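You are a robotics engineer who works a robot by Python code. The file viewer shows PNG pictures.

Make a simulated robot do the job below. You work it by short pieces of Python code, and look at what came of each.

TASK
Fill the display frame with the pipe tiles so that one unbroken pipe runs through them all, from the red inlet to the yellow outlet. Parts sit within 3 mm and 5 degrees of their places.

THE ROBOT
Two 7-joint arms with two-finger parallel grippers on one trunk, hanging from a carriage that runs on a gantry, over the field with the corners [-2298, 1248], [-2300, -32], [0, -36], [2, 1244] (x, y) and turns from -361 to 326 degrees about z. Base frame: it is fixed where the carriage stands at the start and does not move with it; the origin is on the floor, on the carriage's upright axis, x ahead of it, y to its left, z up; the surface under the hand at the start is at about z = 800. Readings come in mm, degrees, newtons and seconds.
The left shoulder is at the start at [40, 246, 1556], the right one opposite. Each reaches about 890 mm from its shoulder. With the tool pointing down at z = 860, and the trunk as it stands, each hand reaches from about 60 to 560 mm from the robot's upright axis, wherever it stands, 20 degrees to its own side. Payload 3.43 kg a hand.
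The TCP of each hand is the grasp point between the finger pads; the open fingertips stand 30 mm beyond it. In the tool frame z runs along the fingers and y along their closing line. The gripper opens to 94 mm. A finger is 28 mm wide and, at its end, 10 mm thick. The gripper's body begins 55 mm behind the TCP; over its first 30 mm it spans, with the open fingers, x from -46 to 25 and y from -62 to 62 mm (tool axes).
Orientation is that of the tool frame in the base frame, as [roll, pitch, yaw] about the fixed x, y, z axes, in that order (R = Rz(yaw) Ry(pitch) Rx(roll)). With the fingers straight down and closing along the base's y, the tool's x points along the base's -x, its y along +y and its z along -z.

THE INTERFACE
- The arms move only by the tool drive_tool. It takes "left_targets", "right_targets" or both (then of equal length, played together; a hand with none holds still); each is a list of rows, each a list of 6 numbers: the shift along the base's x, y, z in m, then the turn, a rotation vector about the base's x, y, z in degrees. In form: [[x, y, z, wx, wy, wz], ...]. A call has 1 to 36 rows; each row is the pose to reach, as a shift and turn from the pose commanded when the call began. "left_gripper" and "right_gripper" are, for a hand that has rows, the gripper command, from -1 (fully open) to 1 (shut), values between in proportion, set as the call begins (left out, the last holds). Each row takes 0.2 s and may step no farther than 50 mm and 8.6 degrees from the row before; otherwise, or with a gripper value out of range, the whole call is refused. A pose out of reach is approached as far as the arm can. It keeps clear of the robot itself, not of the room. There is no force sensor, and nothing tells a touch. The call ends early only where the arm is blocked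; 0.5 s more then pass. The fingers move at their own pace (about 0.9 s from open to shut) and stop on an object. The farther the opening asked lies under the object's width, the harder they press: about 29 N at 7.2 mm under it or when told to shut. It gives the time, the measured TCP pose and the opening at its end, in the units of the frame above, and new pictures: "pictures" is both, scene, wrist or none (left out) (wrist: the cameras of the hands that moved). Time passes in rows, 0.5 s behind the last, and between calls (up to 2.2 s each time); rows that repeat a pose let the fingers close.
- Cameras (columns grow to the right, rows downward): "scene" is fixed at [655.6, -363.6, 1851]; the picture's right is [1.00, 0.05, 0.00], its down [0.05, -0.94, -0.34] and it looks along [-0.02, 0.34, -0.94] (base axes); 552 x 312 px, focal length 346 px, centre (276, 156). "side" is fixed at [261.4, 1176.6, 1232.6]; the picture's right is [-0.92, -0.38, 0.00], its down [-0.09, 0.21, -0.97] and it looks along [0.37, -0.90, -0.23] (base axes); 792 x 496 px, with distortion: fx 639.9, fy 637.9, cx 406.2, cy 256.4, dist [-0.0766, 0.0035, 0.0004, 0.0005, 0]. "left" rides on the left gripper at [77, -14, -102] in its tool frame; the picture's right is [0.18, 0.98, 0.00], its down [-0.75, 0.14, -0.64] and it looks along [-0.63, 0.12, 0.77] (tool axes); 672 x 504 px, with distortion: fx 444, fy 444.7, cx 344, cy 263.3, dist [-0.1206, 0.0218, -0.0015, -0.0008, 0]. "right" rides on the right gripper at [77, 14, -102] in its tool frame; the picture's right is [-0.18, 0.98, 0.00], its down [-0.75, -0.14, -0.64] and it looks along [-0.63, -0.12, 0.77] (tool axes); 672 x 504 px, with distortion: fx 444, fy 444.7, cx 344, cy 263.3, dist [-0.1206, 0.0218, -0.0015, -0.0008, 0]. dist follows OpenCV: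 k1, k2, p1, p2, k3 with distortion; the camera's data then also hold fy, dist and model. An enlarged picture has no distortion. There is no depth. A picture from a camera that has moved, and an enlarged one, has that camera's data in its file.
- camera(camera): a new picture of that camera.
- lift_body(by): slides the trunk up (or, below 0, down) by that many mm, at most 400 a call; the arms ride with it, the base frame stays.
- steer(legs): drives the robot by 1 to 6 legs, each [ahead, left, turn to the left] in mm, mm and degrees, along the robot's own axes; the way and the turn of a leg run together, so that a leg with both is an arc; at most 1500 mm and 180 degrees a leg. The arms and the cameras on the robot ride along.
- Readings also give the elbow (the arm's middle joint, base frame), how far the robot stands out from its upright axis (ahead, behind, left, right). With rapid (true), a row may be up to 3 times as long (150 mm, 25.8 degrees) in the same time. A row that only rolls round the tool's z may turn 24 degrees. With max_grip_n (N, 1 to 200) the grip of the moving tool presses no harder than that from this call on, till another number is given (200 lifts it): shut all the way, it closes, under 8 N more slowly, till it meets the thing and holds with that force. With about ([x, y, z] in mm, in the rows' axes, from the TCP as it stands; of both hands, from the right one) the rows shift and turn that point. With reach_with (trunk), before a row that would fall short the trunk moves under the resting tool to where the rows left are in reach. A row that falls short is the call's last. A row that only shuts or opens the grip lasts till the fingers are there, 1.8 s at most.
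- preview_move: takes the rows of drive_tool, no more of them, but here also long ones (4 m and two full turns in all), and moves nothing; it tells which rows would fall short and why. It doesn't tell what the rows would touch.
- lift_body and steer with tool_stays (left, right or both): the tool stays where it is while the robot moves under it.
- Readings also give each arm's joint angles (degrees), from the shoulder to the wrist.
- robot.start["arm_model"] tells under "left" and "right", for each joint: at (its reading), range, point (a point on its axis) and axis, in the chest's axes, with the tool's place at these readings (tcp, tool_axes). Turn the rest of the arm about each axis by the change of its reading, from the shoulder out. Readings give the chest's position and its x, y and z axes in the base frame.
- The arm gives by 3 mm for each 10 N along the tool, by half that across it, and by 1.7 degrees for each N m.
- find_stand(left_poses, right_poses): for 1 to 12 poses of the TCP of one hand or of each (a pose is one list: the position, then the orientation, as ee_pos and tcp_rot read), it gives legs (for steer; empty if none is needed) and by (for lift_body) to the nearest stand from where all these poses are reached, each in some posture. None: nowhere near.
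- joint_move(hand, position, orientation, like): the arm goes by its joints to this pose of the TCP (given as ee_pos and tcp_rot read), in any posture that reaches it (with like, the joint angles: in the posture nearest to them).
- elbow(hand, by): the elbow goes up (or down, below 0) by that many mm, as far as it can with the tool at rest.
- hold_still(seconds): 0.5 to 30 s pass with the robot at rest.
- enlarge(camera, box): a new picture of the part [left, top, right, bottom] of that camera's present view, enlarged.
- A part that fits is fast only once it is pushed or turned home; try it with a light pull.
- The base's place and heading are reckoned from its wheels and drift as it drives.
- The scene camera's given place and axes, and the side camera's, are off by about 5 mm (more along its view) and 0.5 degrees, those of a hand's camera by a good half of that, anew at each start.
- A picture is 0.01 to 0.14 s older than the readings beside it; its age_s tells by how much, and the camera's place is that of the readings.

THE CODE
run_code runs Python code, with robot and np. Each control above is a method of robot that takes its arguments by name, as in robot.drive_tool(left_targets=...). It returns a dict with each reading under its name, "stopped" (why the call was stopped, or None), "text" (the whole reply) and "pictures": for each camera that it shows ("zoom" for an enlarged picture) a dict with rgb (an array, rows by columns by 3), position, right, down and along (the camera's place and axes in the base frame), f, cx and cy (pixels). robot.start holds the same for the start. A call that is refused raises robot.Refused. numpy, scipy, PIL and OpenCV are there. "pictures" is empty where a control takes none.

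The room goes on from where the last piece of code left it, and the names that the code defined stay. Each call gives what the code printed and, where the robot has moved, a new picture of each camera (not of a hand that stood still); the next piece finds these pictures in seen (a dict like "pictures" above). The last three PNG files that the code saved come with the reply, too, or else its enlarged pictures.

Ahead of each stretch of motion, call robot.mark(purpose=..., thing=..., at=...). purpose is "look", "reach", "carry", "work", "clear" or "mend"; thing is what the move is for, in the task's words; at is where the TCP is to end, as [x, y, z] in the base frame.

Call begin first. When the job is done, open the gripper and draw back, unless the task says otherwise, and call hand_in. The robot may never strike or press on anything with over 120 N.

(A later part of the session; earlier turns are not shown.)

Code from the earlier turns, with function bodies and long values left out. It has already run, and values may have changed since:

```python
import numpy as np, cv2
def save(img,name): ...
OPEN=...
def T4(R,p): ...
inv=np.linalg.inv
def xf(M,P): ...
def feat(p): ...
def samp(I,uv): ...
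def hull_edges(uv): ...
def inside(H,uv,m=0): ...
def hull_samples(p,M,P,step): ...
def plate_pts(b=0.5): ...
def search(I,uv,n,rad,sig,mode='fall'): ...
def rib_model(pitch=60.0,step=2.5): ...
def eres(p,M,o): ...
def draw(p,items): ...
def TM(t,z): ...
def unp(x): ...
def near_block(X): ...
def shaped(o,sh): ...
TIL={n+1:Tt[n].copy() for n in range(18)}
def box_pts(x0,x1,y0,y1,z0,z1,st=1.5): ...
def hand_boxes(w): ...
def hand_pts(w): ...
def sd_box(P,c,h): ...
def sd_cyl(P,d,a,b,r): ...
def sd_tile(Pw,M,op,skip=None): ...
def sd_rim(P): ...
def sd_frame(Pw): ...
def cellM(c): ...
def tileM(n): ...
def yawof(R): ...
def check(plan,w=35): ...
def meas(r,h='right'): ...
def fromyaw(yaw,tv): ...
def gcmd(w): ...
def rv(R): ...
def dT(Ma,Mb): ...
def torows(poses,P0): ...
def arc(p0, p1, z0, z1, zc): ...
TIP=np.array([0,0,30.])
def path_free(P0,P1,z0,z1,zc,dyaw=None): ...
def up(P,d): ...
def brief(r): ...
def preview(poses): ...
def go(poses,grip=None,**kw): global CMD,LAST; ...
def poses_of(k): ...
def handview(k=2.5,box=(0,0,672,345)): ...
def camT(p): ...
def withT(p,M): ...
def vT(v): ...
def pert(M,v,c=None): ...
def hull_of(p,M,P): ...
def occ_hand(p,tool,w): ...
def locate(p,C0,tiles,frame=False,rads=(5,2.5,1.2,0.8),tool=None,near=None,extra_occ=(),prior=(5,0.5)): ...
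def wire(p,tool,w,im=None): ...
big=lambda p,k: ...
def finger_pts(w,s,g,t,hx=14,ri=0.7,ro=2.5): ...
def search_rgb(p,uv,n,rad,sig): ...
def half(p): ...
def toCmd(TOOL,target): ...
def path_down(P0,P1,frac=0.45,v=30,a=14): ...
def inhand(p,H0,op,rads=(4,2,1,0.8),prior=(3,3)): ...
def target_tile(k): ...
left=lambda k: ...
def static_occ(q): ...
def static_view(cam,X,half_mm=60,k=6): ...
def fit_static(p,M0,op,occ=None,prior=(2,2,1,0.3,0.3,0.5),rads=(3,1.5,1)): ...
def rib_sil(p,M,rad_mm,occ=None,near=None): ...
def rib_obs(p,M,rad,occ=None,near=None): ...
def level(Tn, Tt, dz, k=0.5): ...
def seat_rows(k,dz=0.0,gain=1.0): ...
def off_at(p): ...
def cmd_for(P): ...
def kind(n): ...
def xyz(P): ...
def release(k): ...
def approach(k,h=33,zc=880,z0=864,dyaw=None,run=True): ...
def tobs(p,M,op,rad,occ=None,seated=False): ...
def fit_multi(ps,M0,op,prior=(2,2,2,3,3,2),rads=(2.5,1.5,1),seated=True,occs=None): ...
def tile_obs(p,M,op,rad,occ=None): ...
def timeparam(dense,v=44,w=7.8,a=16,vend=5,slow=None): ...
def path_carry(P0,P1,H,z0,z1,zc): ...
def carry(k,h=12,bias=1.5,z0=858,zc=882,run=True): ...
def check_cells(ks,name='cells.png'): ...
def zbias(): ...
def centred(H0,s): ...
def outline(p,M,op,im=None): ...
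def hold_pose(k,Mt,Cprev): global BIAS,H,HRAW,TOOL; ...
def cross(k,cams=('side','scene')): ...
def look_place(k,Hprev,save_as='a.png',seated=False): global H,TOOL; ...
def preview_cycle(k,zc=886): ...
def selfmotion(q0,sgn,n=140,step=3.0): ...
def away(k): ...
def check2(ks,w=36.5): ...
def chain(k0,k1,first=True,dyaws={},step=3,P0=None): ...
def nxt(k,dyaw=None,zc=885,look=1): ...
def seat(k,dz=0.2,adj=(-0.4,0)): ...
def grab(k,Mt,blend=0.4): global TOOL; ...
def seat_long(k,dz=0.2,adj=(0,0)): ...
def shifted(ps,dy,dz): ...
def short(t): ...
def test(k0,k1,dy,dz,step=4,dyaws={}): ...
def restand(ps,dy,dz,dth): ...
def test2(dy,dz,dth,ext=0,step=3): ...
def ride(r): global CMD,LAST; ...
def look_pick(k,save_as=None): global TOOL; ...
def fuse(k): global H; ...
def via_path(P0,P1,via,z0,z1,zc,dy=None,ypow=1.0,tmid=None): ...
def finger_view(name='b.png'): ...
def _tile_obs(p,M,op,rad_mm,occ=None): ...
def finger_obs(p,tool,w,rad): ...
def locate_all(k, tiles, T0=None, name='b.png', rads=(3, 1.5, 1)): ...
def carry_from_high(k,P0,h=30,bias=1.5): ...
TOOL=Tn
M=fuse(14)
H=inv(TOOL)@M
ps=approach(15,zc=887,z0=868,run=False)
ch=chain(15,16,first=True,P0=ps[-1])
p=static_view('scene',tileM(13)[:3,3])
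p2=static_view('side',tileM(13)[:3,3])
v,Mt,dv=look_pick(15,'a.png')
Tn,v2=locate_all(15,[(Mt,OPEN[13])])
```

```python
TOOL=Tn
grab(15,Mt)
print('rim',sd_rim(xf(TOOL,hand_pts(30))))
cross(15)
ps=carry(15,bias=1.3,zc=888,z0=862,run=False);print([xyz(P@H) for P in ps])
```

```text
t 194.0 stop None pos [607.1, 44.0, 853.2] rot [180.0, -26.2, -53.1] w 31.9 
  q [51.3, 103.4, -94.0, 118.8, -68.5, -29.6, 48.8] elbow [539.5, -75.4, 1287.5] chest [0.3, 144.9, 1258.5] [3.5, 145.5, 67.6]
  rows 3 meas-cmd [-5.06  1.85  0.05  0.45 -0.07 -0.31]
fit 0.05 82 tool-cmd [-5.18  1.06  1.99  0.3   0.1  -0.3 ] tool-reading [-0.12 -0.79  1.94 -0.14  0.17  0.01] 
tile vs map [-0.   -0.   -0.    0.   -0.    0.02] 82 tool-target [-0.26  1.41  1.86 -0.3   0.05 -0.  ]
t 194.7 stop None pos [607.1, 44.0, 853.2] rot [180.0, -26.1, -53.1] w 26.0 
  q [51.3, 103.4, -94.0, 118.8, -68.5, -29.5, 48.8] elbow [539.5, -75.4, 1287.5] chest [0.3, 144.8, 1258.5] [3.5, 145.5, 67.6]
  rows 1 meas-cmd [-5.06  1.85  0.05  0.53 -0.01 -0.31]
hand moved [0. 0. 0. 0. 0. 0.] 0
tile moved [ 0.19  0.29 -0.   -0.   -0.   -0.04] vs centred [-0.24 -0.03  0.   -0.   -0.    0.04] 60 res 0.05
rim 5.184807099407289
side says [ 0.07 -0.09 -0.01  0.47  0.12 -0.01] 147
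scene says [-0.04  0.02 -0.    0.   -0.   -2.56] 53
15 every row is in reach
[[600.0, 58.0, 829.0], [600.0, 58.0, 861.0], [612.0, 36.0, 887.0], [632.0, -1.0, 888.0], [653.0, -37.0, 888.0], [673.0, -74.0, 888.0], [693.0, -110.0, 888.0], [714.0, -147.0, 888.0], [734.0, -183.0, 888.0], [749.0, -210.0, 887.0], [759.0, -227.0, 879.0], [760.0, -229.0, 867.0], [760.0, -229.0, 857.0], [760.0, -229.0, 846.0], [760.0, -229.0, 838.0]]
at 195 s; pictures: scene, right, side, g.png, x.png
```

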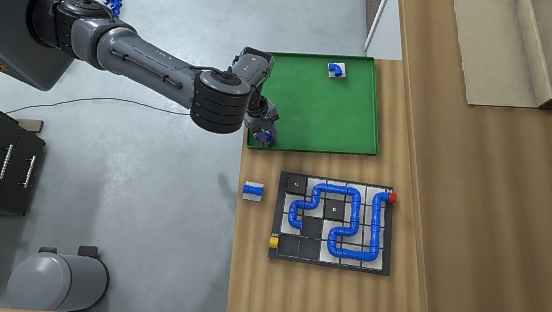

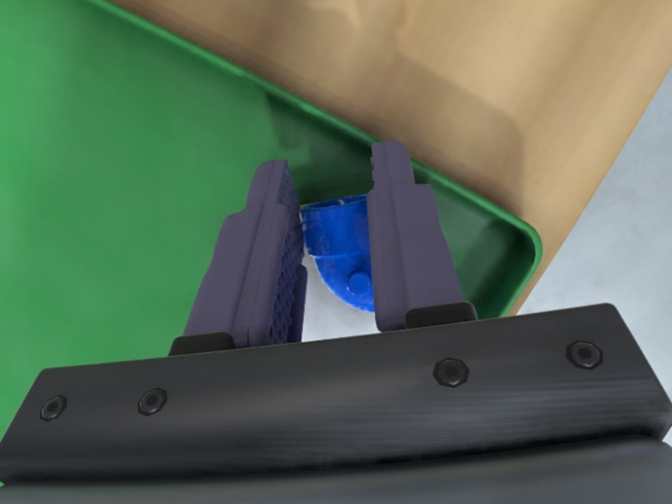

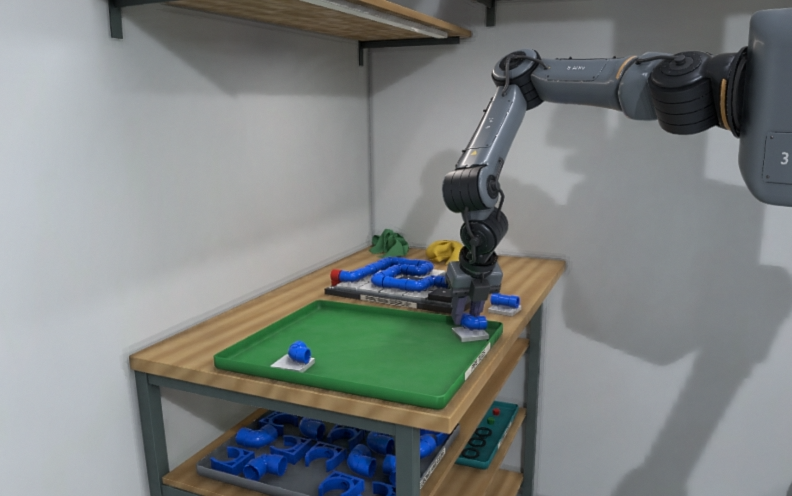

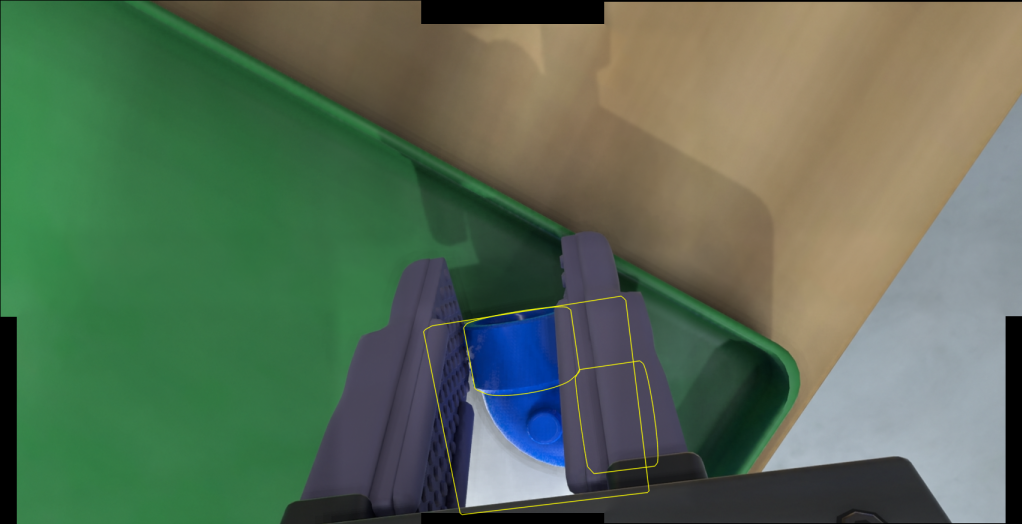

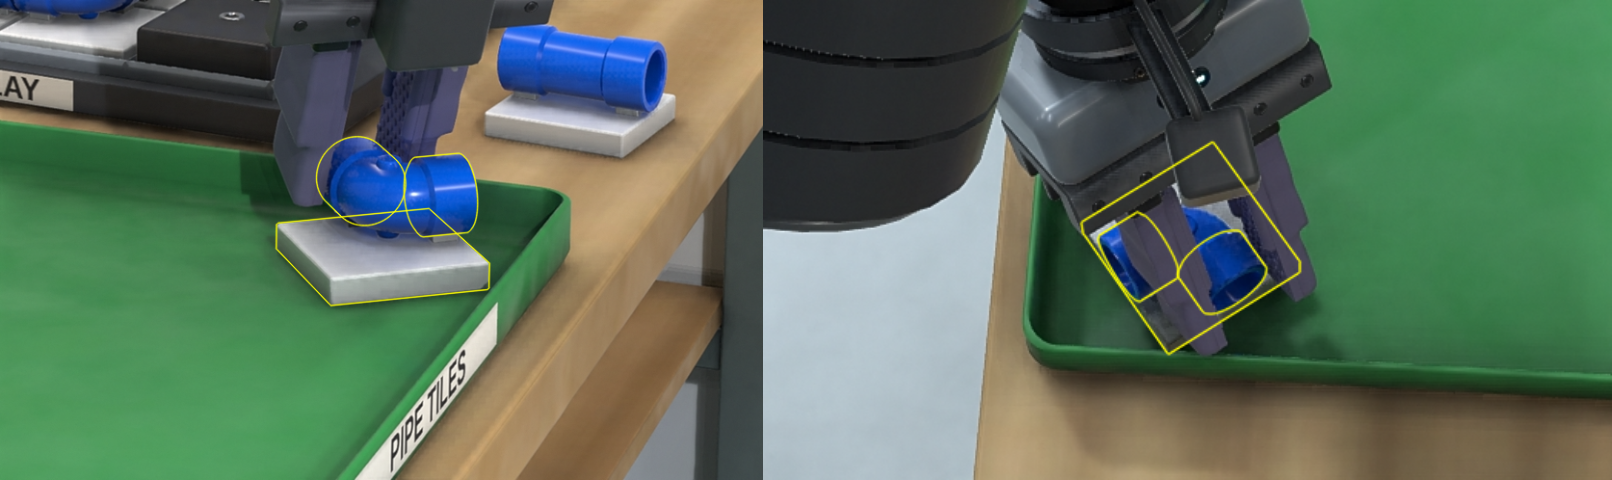

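```python
v=carry(15,h=13,bias=1.3,zc=888,z0=862);cross(15);M=fuse(15)
```

```text
15 every row is in reach
t 198.2 stop None pos [752.8, -247.7, 879.8] rot [179.7, -26.3, -95.6] w 26.0 
  q [46.1, 104.4, -113.1, 60.9, -50.2, 17.1, 39.4] elbow [532.0, -83.2, 1288.5] chest [-0.6, 144.8, 1260.5] [3.5, 145.5, 67.6]
  rows 15 meas-cmd [-5.16  1.4   0.89 -0.09  0.06 -0.11]
in hand: n 59 median 0.09 p85 0.22
fit 0.12 [10, 195, 215, 42, 110, 115, 294] tool-cmd [-6.61  1.56  1.7  -0.05  0.05 -0.35] tool-reading [-1.44  0.15  0.81  0.04 -0.01 -0.24] 
TILE-TARGET [ 1.09  0.99 13.57 -0.05  0.05 -0.35]
side says [-0.25 -0.04  0.49  0.03  1.51 -0.02] 120
scene says [ 0.06 -0.21  0.   -0.    0.   -0.08] 22
fused shift [ 0.01 -0.56  0.23  0.08  1.26  0.03] [118, 22] TILE-TARGET [ 1.1   0.43 13.8   0.02  1.31 -0.32]
at 198 s; pictures: scene, right, side, a.png, x.png
```

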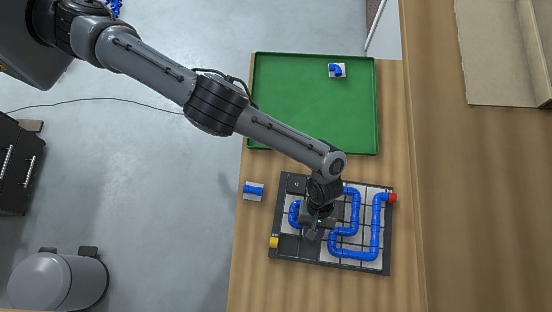

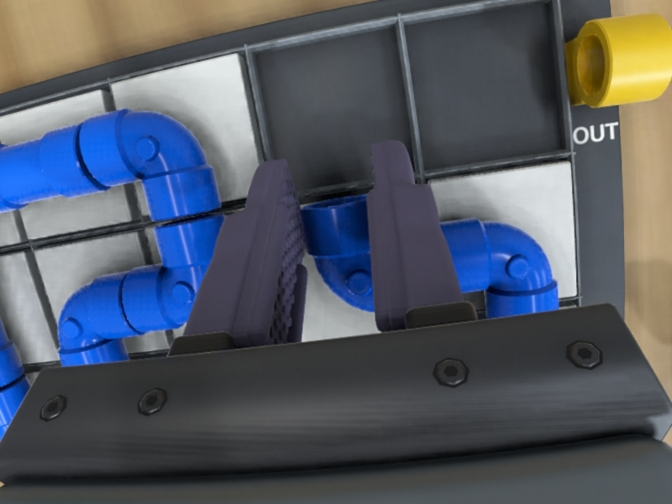

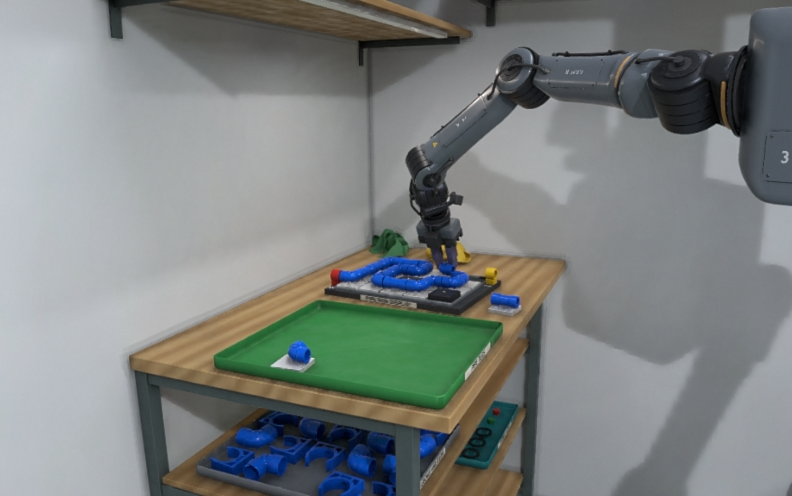

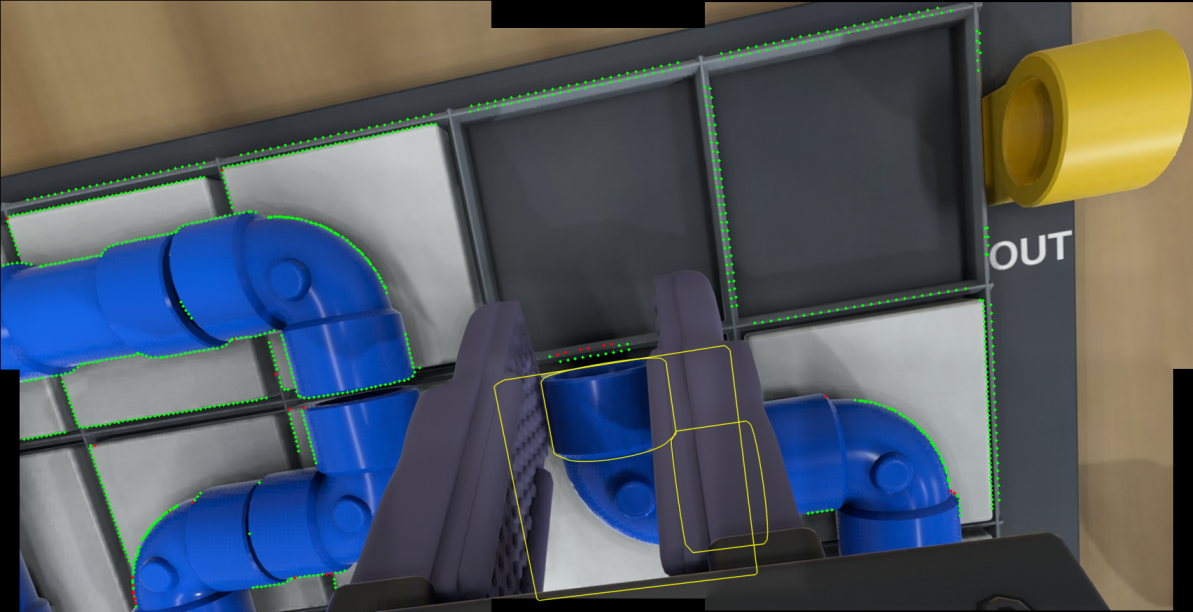

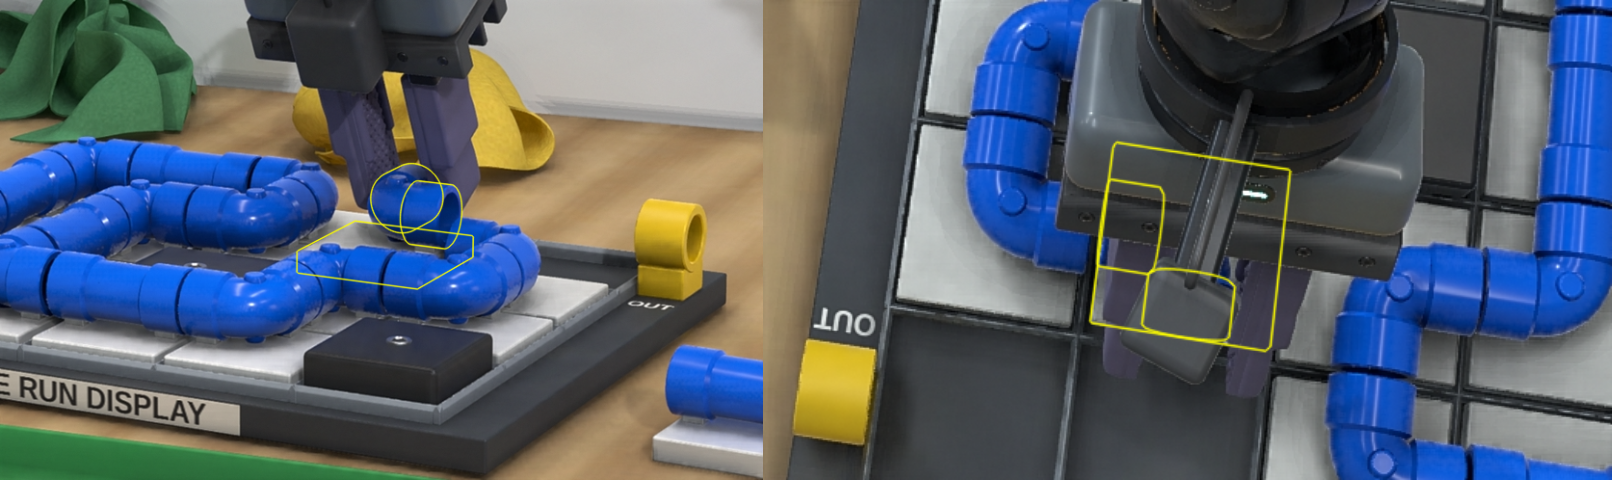

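```python
try: seat(15,0.1,adj=(0.0,0.1))
except AssertionError as e: print('ASSERT',e)
cross(15)
```

```text
t 199.2 stop None pos [752.4, -249.7, 867.2] rot [179.8, -26.2, -95.7] w 26.0 
  q [50.5, 102.8, -118.6, 59.2, -48.8, 17.4, 39.9] elbow [537.2, -84.3, 1277.2] chest [-0.6, 144.9, 1260.9] [3.5, 145.5, 67.6]
  rows 3 meas-cmd [-4.58  0.33  1.77 -0.02 -0.02 -0.51]
in hand: n 55 median 0.08 p85 0.20
fit 0.12 [2, 152, 204, 34, 83, 99, 245] tool-cmd [-5.97  0.63  1.7   0.06  0.06 -0.71] tool-reading [-1.39  0.31 -0.07  0.07  0.08 -0.2 ] 
TILE-TARGET [ 0.76 -0.76  0.14  0.08  0.03 -0.37]
side says [-0.09 -0.02  0.15  0.   -0.02 -0.  ] 58
scene says [ 0.7   0.14  0.   -0.   -0.   -0.02] 5
at 199 s; pictures: scene, right, side, s.png, x.png
```

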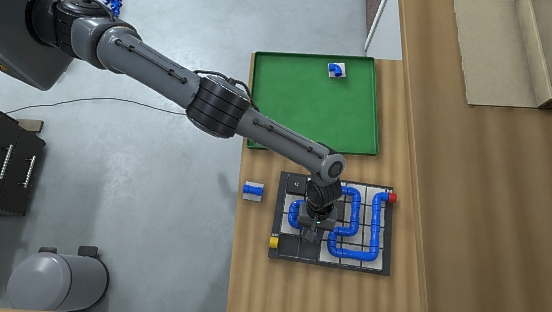

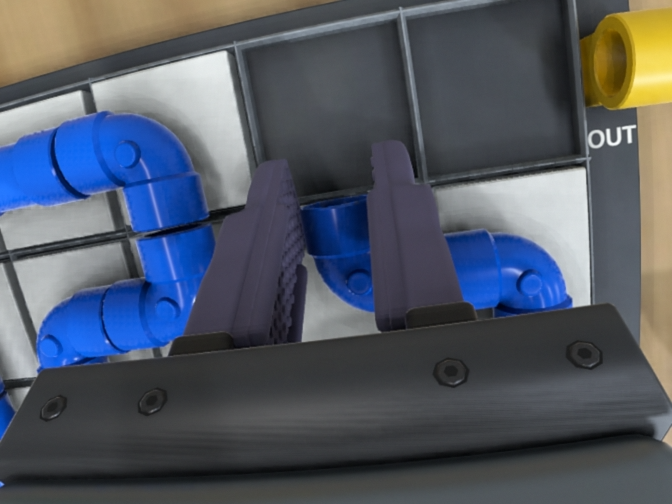

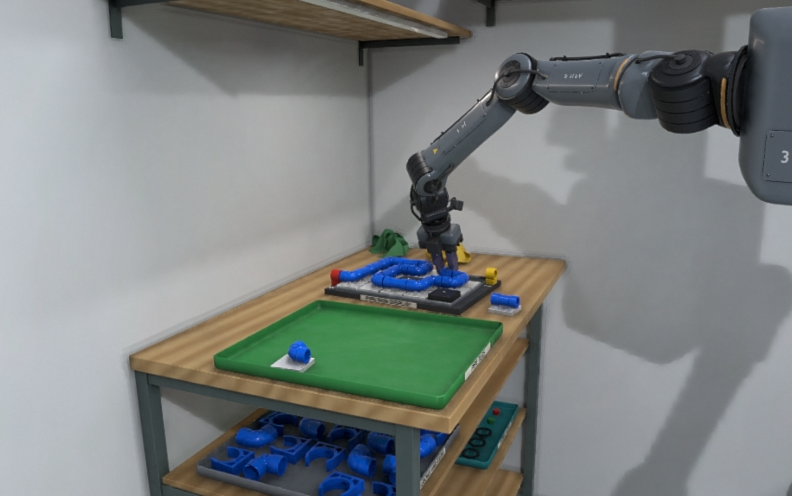

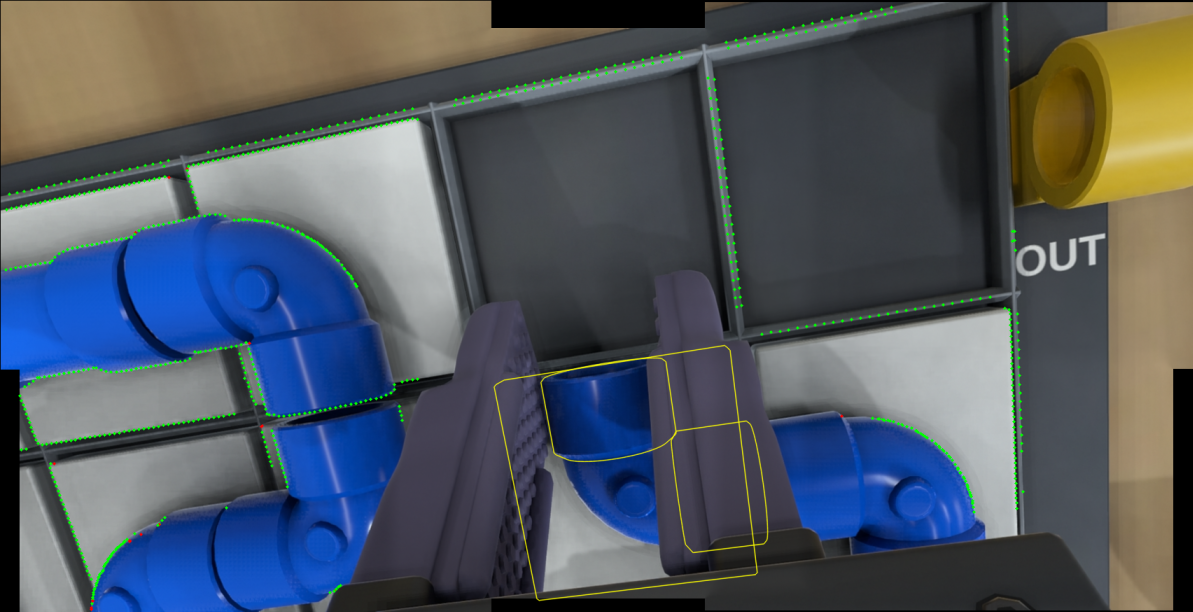

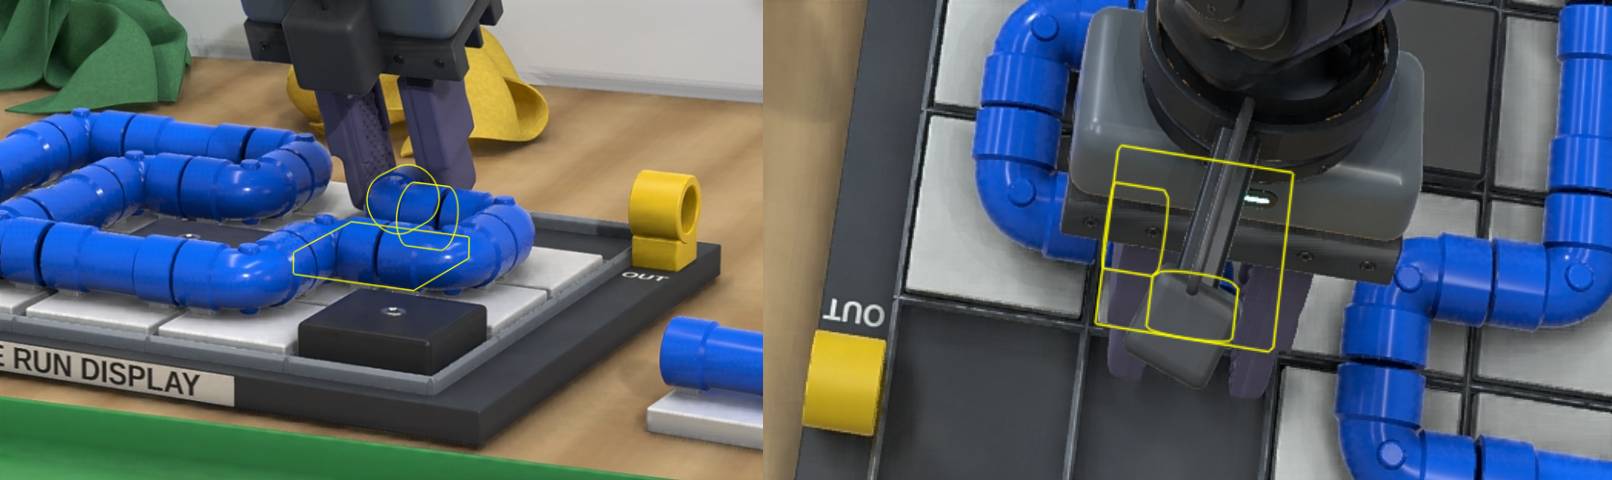

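```python
release(15)
ps=approach(16,zc=892,z0=878,run=False)
print([xyz(P@T4(np.eye(3),TIP)) for P in ps])
ch=chain(16,17,first=True,P0=ps[-1]);print(len(ch));t=preview((ps[1::2]+ch)[:36]);print(t)
assert 'every row is in reach' in t
approach(16,zc=892,z0=878);v,Mt,dv=look_pick(16,'a.png');m=check_cells([14,15]);Tn,v2=locate_all(16,[(Mt,OPEN[4])]);print(dT(TOOL,Tn))
```

```text
t 200.0 stop None pos [752.3, -249.6, 867.1] rot [179.8, -26.2, -95.5] w 32.0 
  q [50.4, 103.0, -118.5, 59.5, -48.7, 17.1, 39.7] elbow [534.7, -83.7, 1280.3] chest [-0.5, 144.8, 1260.9] [3.5, 145.5, 67.6]
  rows 1 meas-cmd [-4.68  0.43  1.67 -0.02 -0.02 -0.31]
17 every row is in reach
[[756.0, -263.0, 854.0], [756.0, -259.0, 886.0], [762.0, -218.0, 892.0], [769.0, -175.0, 892.0], [775.0, -132.0, 892.0], [781.0, -90.0, 892.0], [788.0, -47.0, 892.0], [794.0, -4.0, 892.0], [800.0, 39.0, 892.0], [807.0, 81.0, 892.0], [813.0, 124.0, 892.0], [819.0, 167.0, 892.0], [826.0, 210.0, 892.0], [832.0, 251.0, 892.0], [836.0, 280.0, 881.0], [837.0, 286.0, 861.0], [837.0, 286.0, 852.0]]
16
every row is in reach
17 every row is in reach
t 204.2 stop None pos [831.9, 286.3, 882.0] rot [179.9, 0.4, -86.7] w 32.0 
  q [80.6, 56.0, -111.8, 24.5, -71.6, 24.5, 37.9] elbow [565.4, 179.3, 1209.8] chest [-1.2, 144.0, 1257.5] [3.5, 145.5, 67.6]
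  rows 17 meas-cmd [-5.2   0.02  0.25  0.39  0.12 -0.34]
fit 0.07 145 tool-cmd [-4.36 -1.81  2.49  0.25  0.04 -0.25] tool-reading [ 0.85 -1.84  2.24 -0.14 -0.08  0.08] 
tile vs map [-0.02 -0.    0.   -0.    0.    0.09] 145 tool-target [ 0.57 -2.19 35.79  0.25  0.04 -0.25]
cell (0, 2) dx dy dz [-0.2   0.21  0.  ] rot [ 0.02  0.01 -0.12] [216, 135] 0.2
cell (1, 2) dx dy dz [ 0.28 -0.76 -0.1 ] rot [-0.21  0.03  0.63] [208, 75] 0.12
tool-reading [ 0.85 -1.76  1.47  0.13 -0.1  -0.04] tool-cmd [-4.35 -1.74  1.72  0.53  0.03 -0.37] [159, 39] [146] res 0.06
[ 0.01  0.07 -0.77  0.28 -0.01 -0.12]
at 204 s; pictures: scene, right, side, a.png, cells.png, b.png
```

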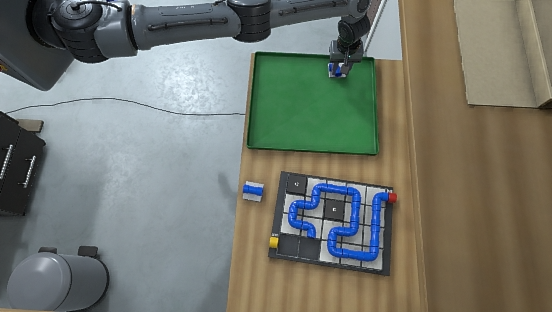

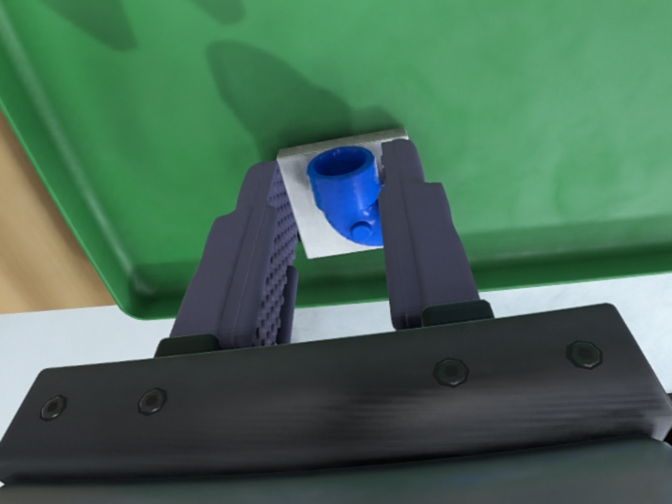

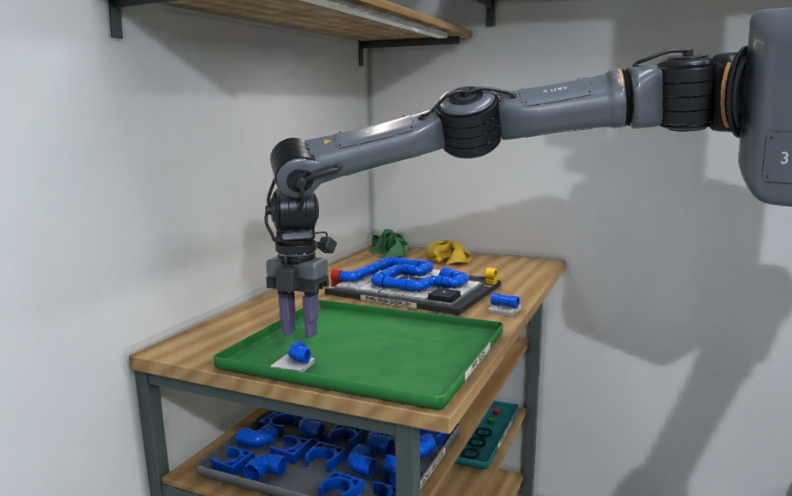

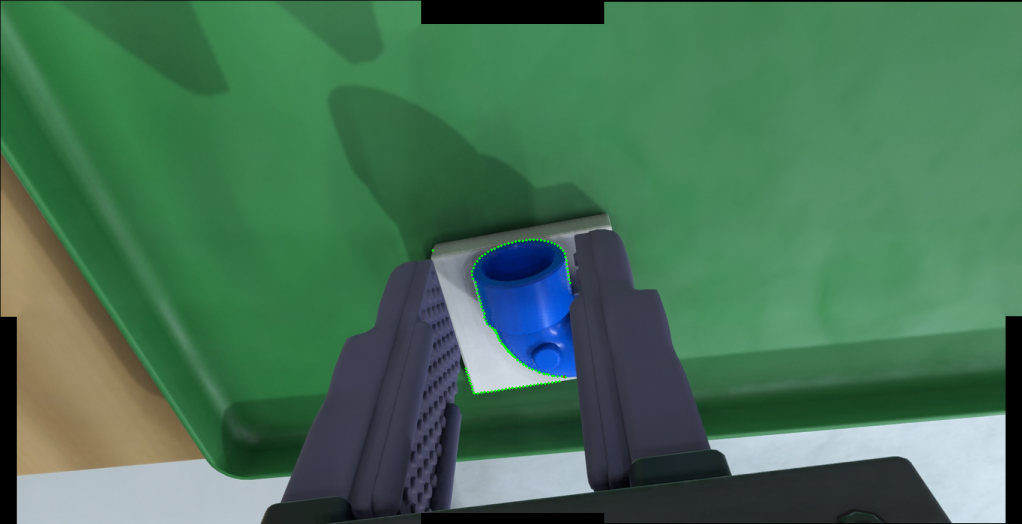

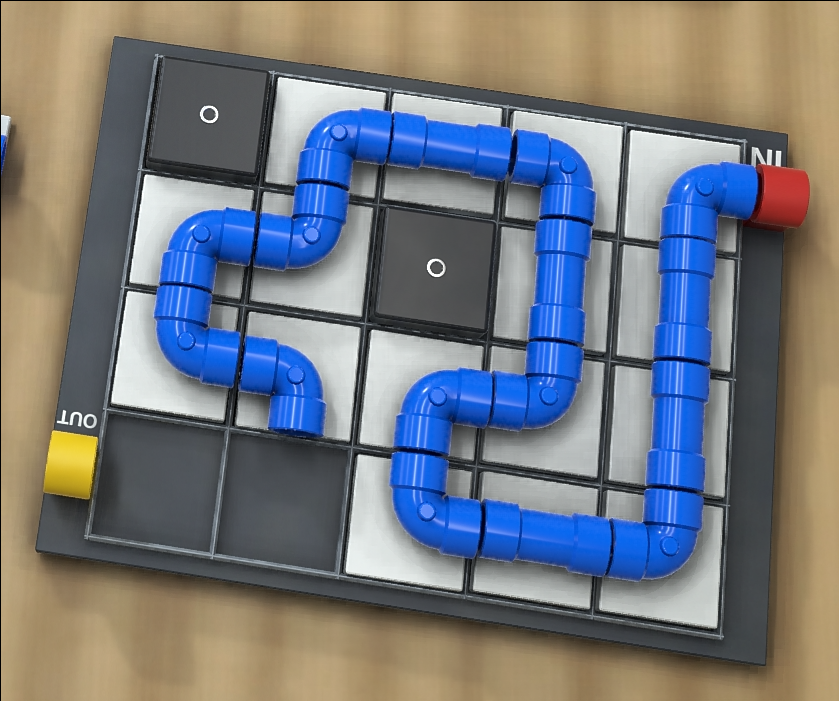

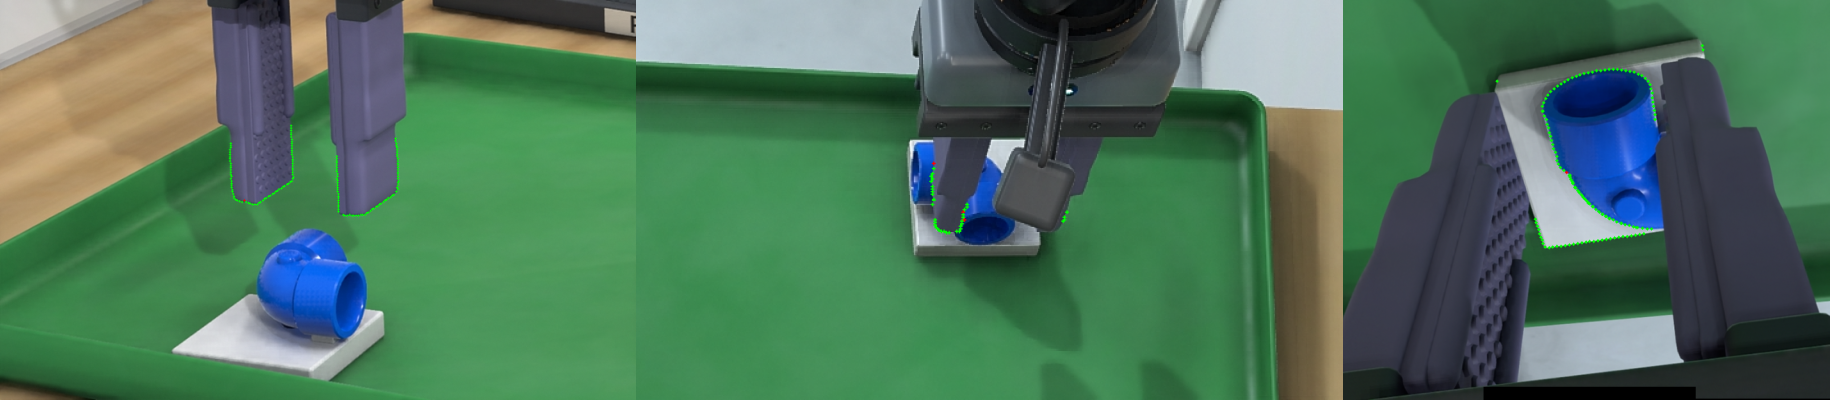

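```python
TOOL=Tn
grab(16,Mt)
ps=carry(16,bias=2.0,zc=887,run=False);print([xyz(P@H) for P in ps])
v=carry(16,bias=2.0,zc=887);cross(16)
```

```text
t 205.2 stop None pos [830.9, 289.3, 849.9] rot [179.8, -0.2, -86.2] w 32.0 
  q [75.5, 50.4, -120.1, 17.7, -65.1, 34.9, 41.7] elbow [553.4, 205.6, 1182.8] chest [-1.3, 144.0, 1257.6] [3.5, 145.5, 67.6]
  rows 3 meas-cmd [-5.88  1.75  1.65  0.32  0.21 -0.29]
fit 0.07 105 tool-cmd [-4.88 -0.36  1.03  0.68  0.21 -0.26] tool-reading [ 1.   -2.11 -0.63  0.36  0.    0.03] 
tile vs map [ 0.03  0.    0.    0.    0.   -0.2 ] 105 tool-target [-0.27  0.53  0.82  0.15  0.19  0.19]
t 205.9 stop None pos [832.7, 289.1, 847.6] rot [179.8, -0.2, -86.2] w 26.2 
  q [75.6, 50.3, -120.5, 17.6, -64.9, 35.2, 41.9] elbow [553.8, 204.7, 1182.7] chest [-1.2, 144.0, 1257.5] [3.5, 145.5, 67.6]
  rows 1 meas-cmd [-4.08  1.55 -0.65  0.32  0.21 -0.29]
hand moved [0. 0. 0. 0. 0. 0.] 0
tile moved [-0.43 -0.97 -0.   -0.    0.   -0.35] vs centred [-0.04 -0.94 -0.   -0.    0.   -0.45] 82 res 0.06
21 every row is in reach
[[835.0, 316.0, 829.0], [835.0, 315.0, 862.0], [831.0, 287.0, 887.0], [825.0, 246.0, 887.0], [820.0, 204.0, 887.0], [814.0, 162.0, 887.0], [808.0, 119.0, 887.0], [802.0, 76.0, 887.0], [796.0, 33.0, 887.0], [790.0, -11.0, 887.0], [784.0, -55.0, 887.0], [778.0, -100.0, 887.0], [772.0, -144.0, 887.0], [766.0, -189.0, 887.0], [760.0, -233.0, 887.0], [756.0, -267.0, 887.0], [753.0, -288.0, 879.0], [752.0, -291.0, 867.0], [752.0, -291.0, 857.0], [752.0, -291.0, 846.0], [752.0, -291.0, 837.0]]
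21 every row is in reach
t 210.6 stop None pos [720.5, -289.1, 871.8] rot [179.9, 0.2, 174.7] w 26.2 
  q [90.4, 119.7, -127.1, 43.9, -62.2, 25.5, 93.6] elbow [469.7, -163.3, 1238.8] chest [1.4, 144.3, 1257.3] [3.5, 145.5, 67.6]
  rows 21 meas-cmd [-3.42 -0.45 -0.02 -0.08 -0.03 -0.16]
in hand: n 53 median 0.06 p85 0.16
fit 0.14 [8, 16, 58, 23, 139, 136, 108] tool-cmd [-5.12 -0.11  1.48 -0.08 -0.08 -0.38] tool-reading [-1.69  0.34  1.51  0.   -0.05 -0.21] 
TILE-TARGET [ 1.07 -3.23 12.19 -0.08 -0.08 -0.38]
side says [ 0.32  0.01 -0.15 -1.16  0.   -0.  ] 43
scene says [0. 0. 0. 0. 0. 0.] 0
at 211 s; pictures: scene, right, side, g.png, a.png, x.png
```

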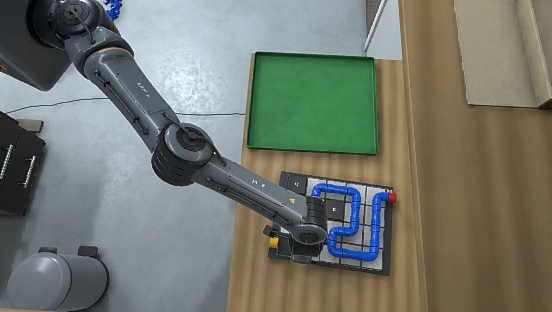

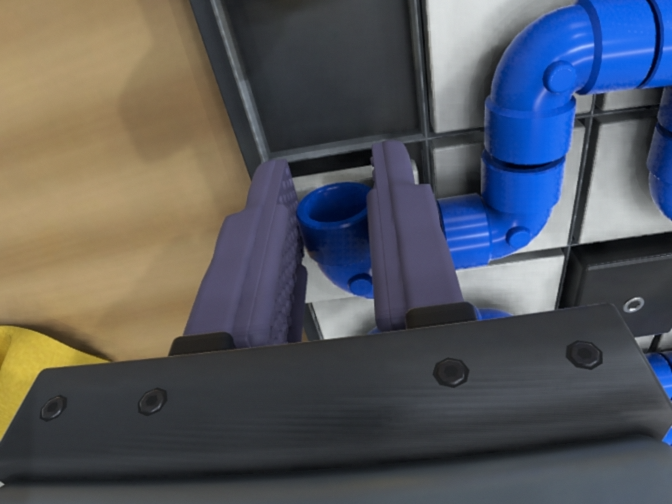

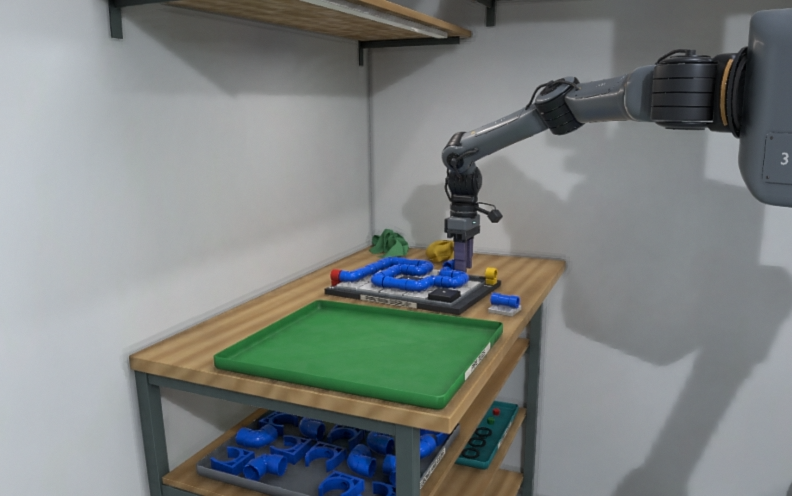

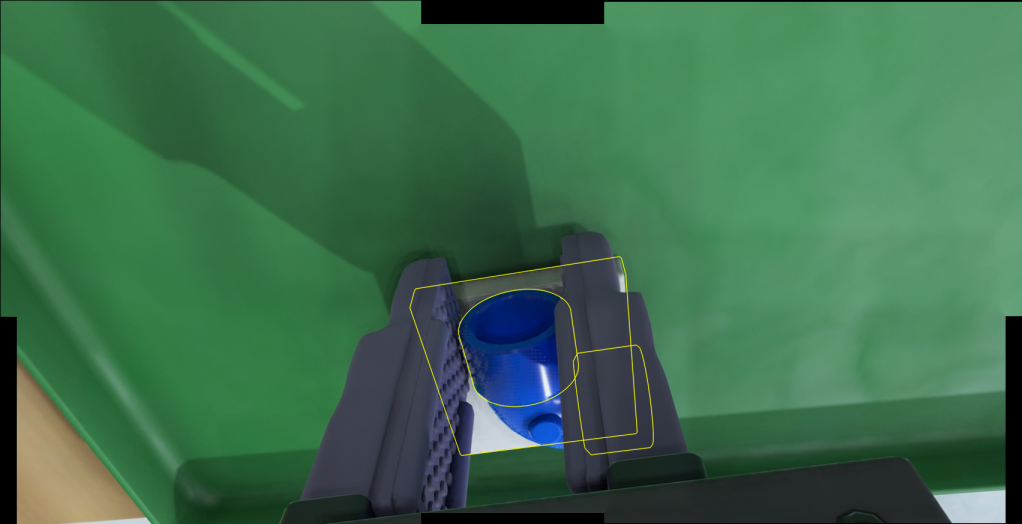

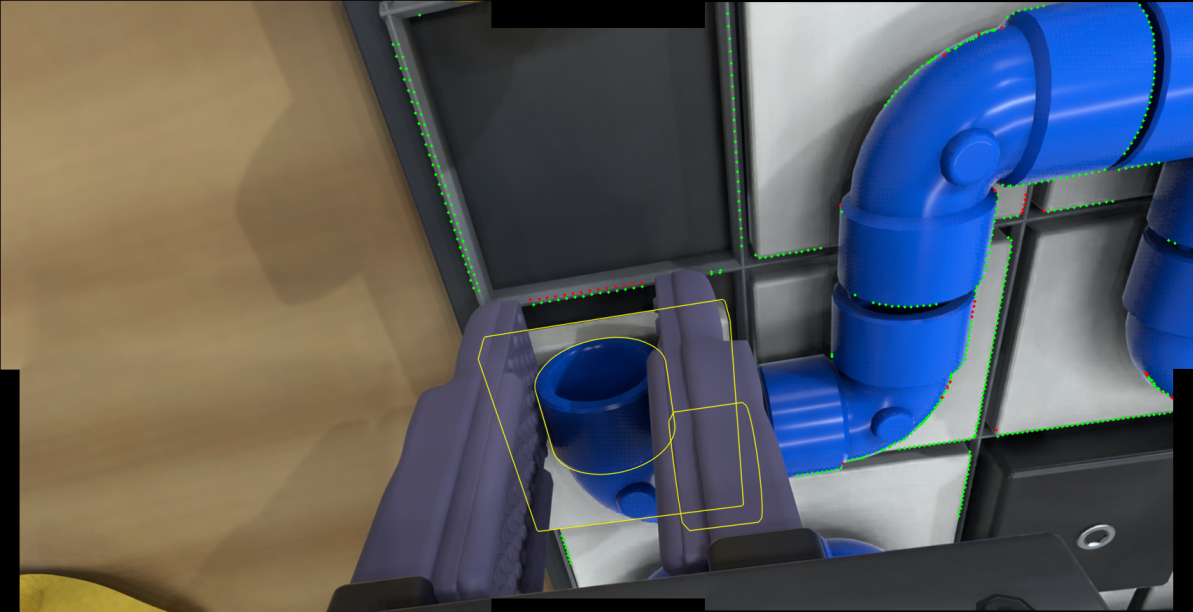

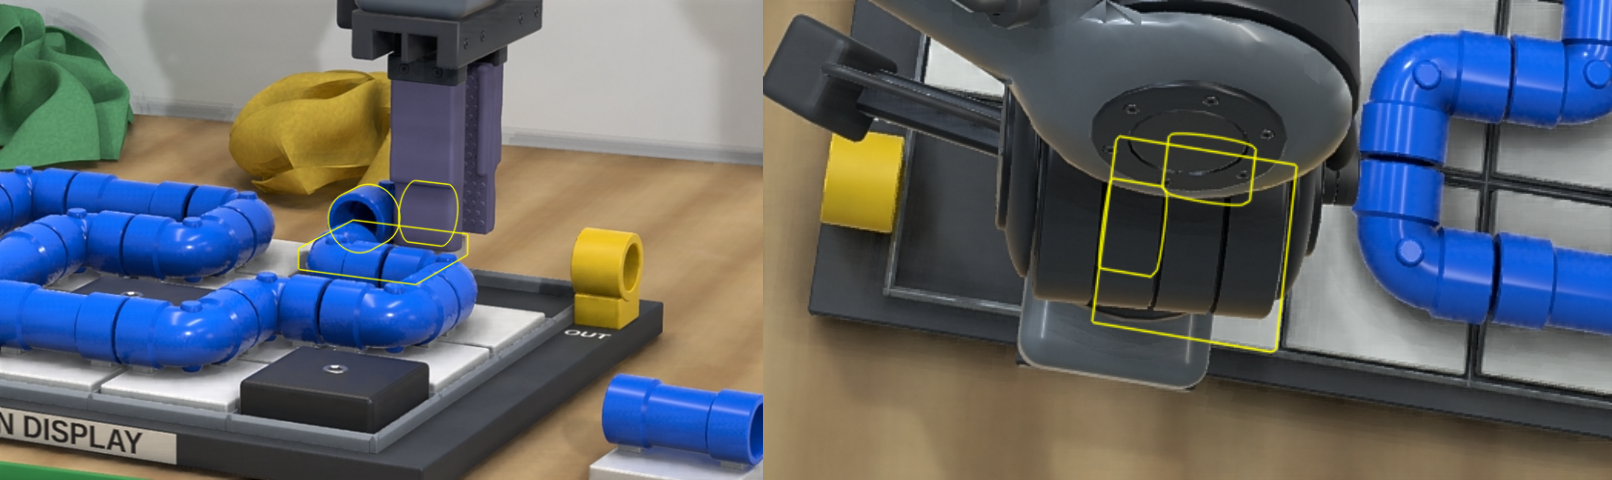

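```python
try: seat(16,0.0,adj=(-0.2,-0.2))
except AssertionError as e: print('ASSERT',e)
cross(16)
```

```text
t 211.5 stop None pos [718.6, -283.7, 861.4] rot [179.8, 0.2, 174.7] w 26.2 
  q [92.3, 120.0, -128.7, 44.4, -61.3, 24.5, 94.2] elbow [471.2, -164.9, 1233.3] chest [1.4, 144.2, 1257.3] [3.5, 145.5, 67.6]
  rows 3 meas-cmd [-4.06  2.13  1.75 -0.02 -0.08 -0.54]
in hand: n 62 median 0.07 p85 0.14
fit 0.14 [6, 49, 30, 142, 137, 76] tool-cmd [-6.13  0.49  2.12  0.19  0.06 -0.75] tool-reading [-2.07 -1.63  0.38  0.21  0.14 -0.21] 
TILE-TARGET [-1.32  0.38  0.56  0.23  0.1  -0.38]
side says [ 0.71  0.03 -0.6  -0.    0.   -0.01] 23
scene says [0. 0. 0. 0. 0. 0.] 0
at 211 s; pictures: scene, right, side, s.png, x.png
```

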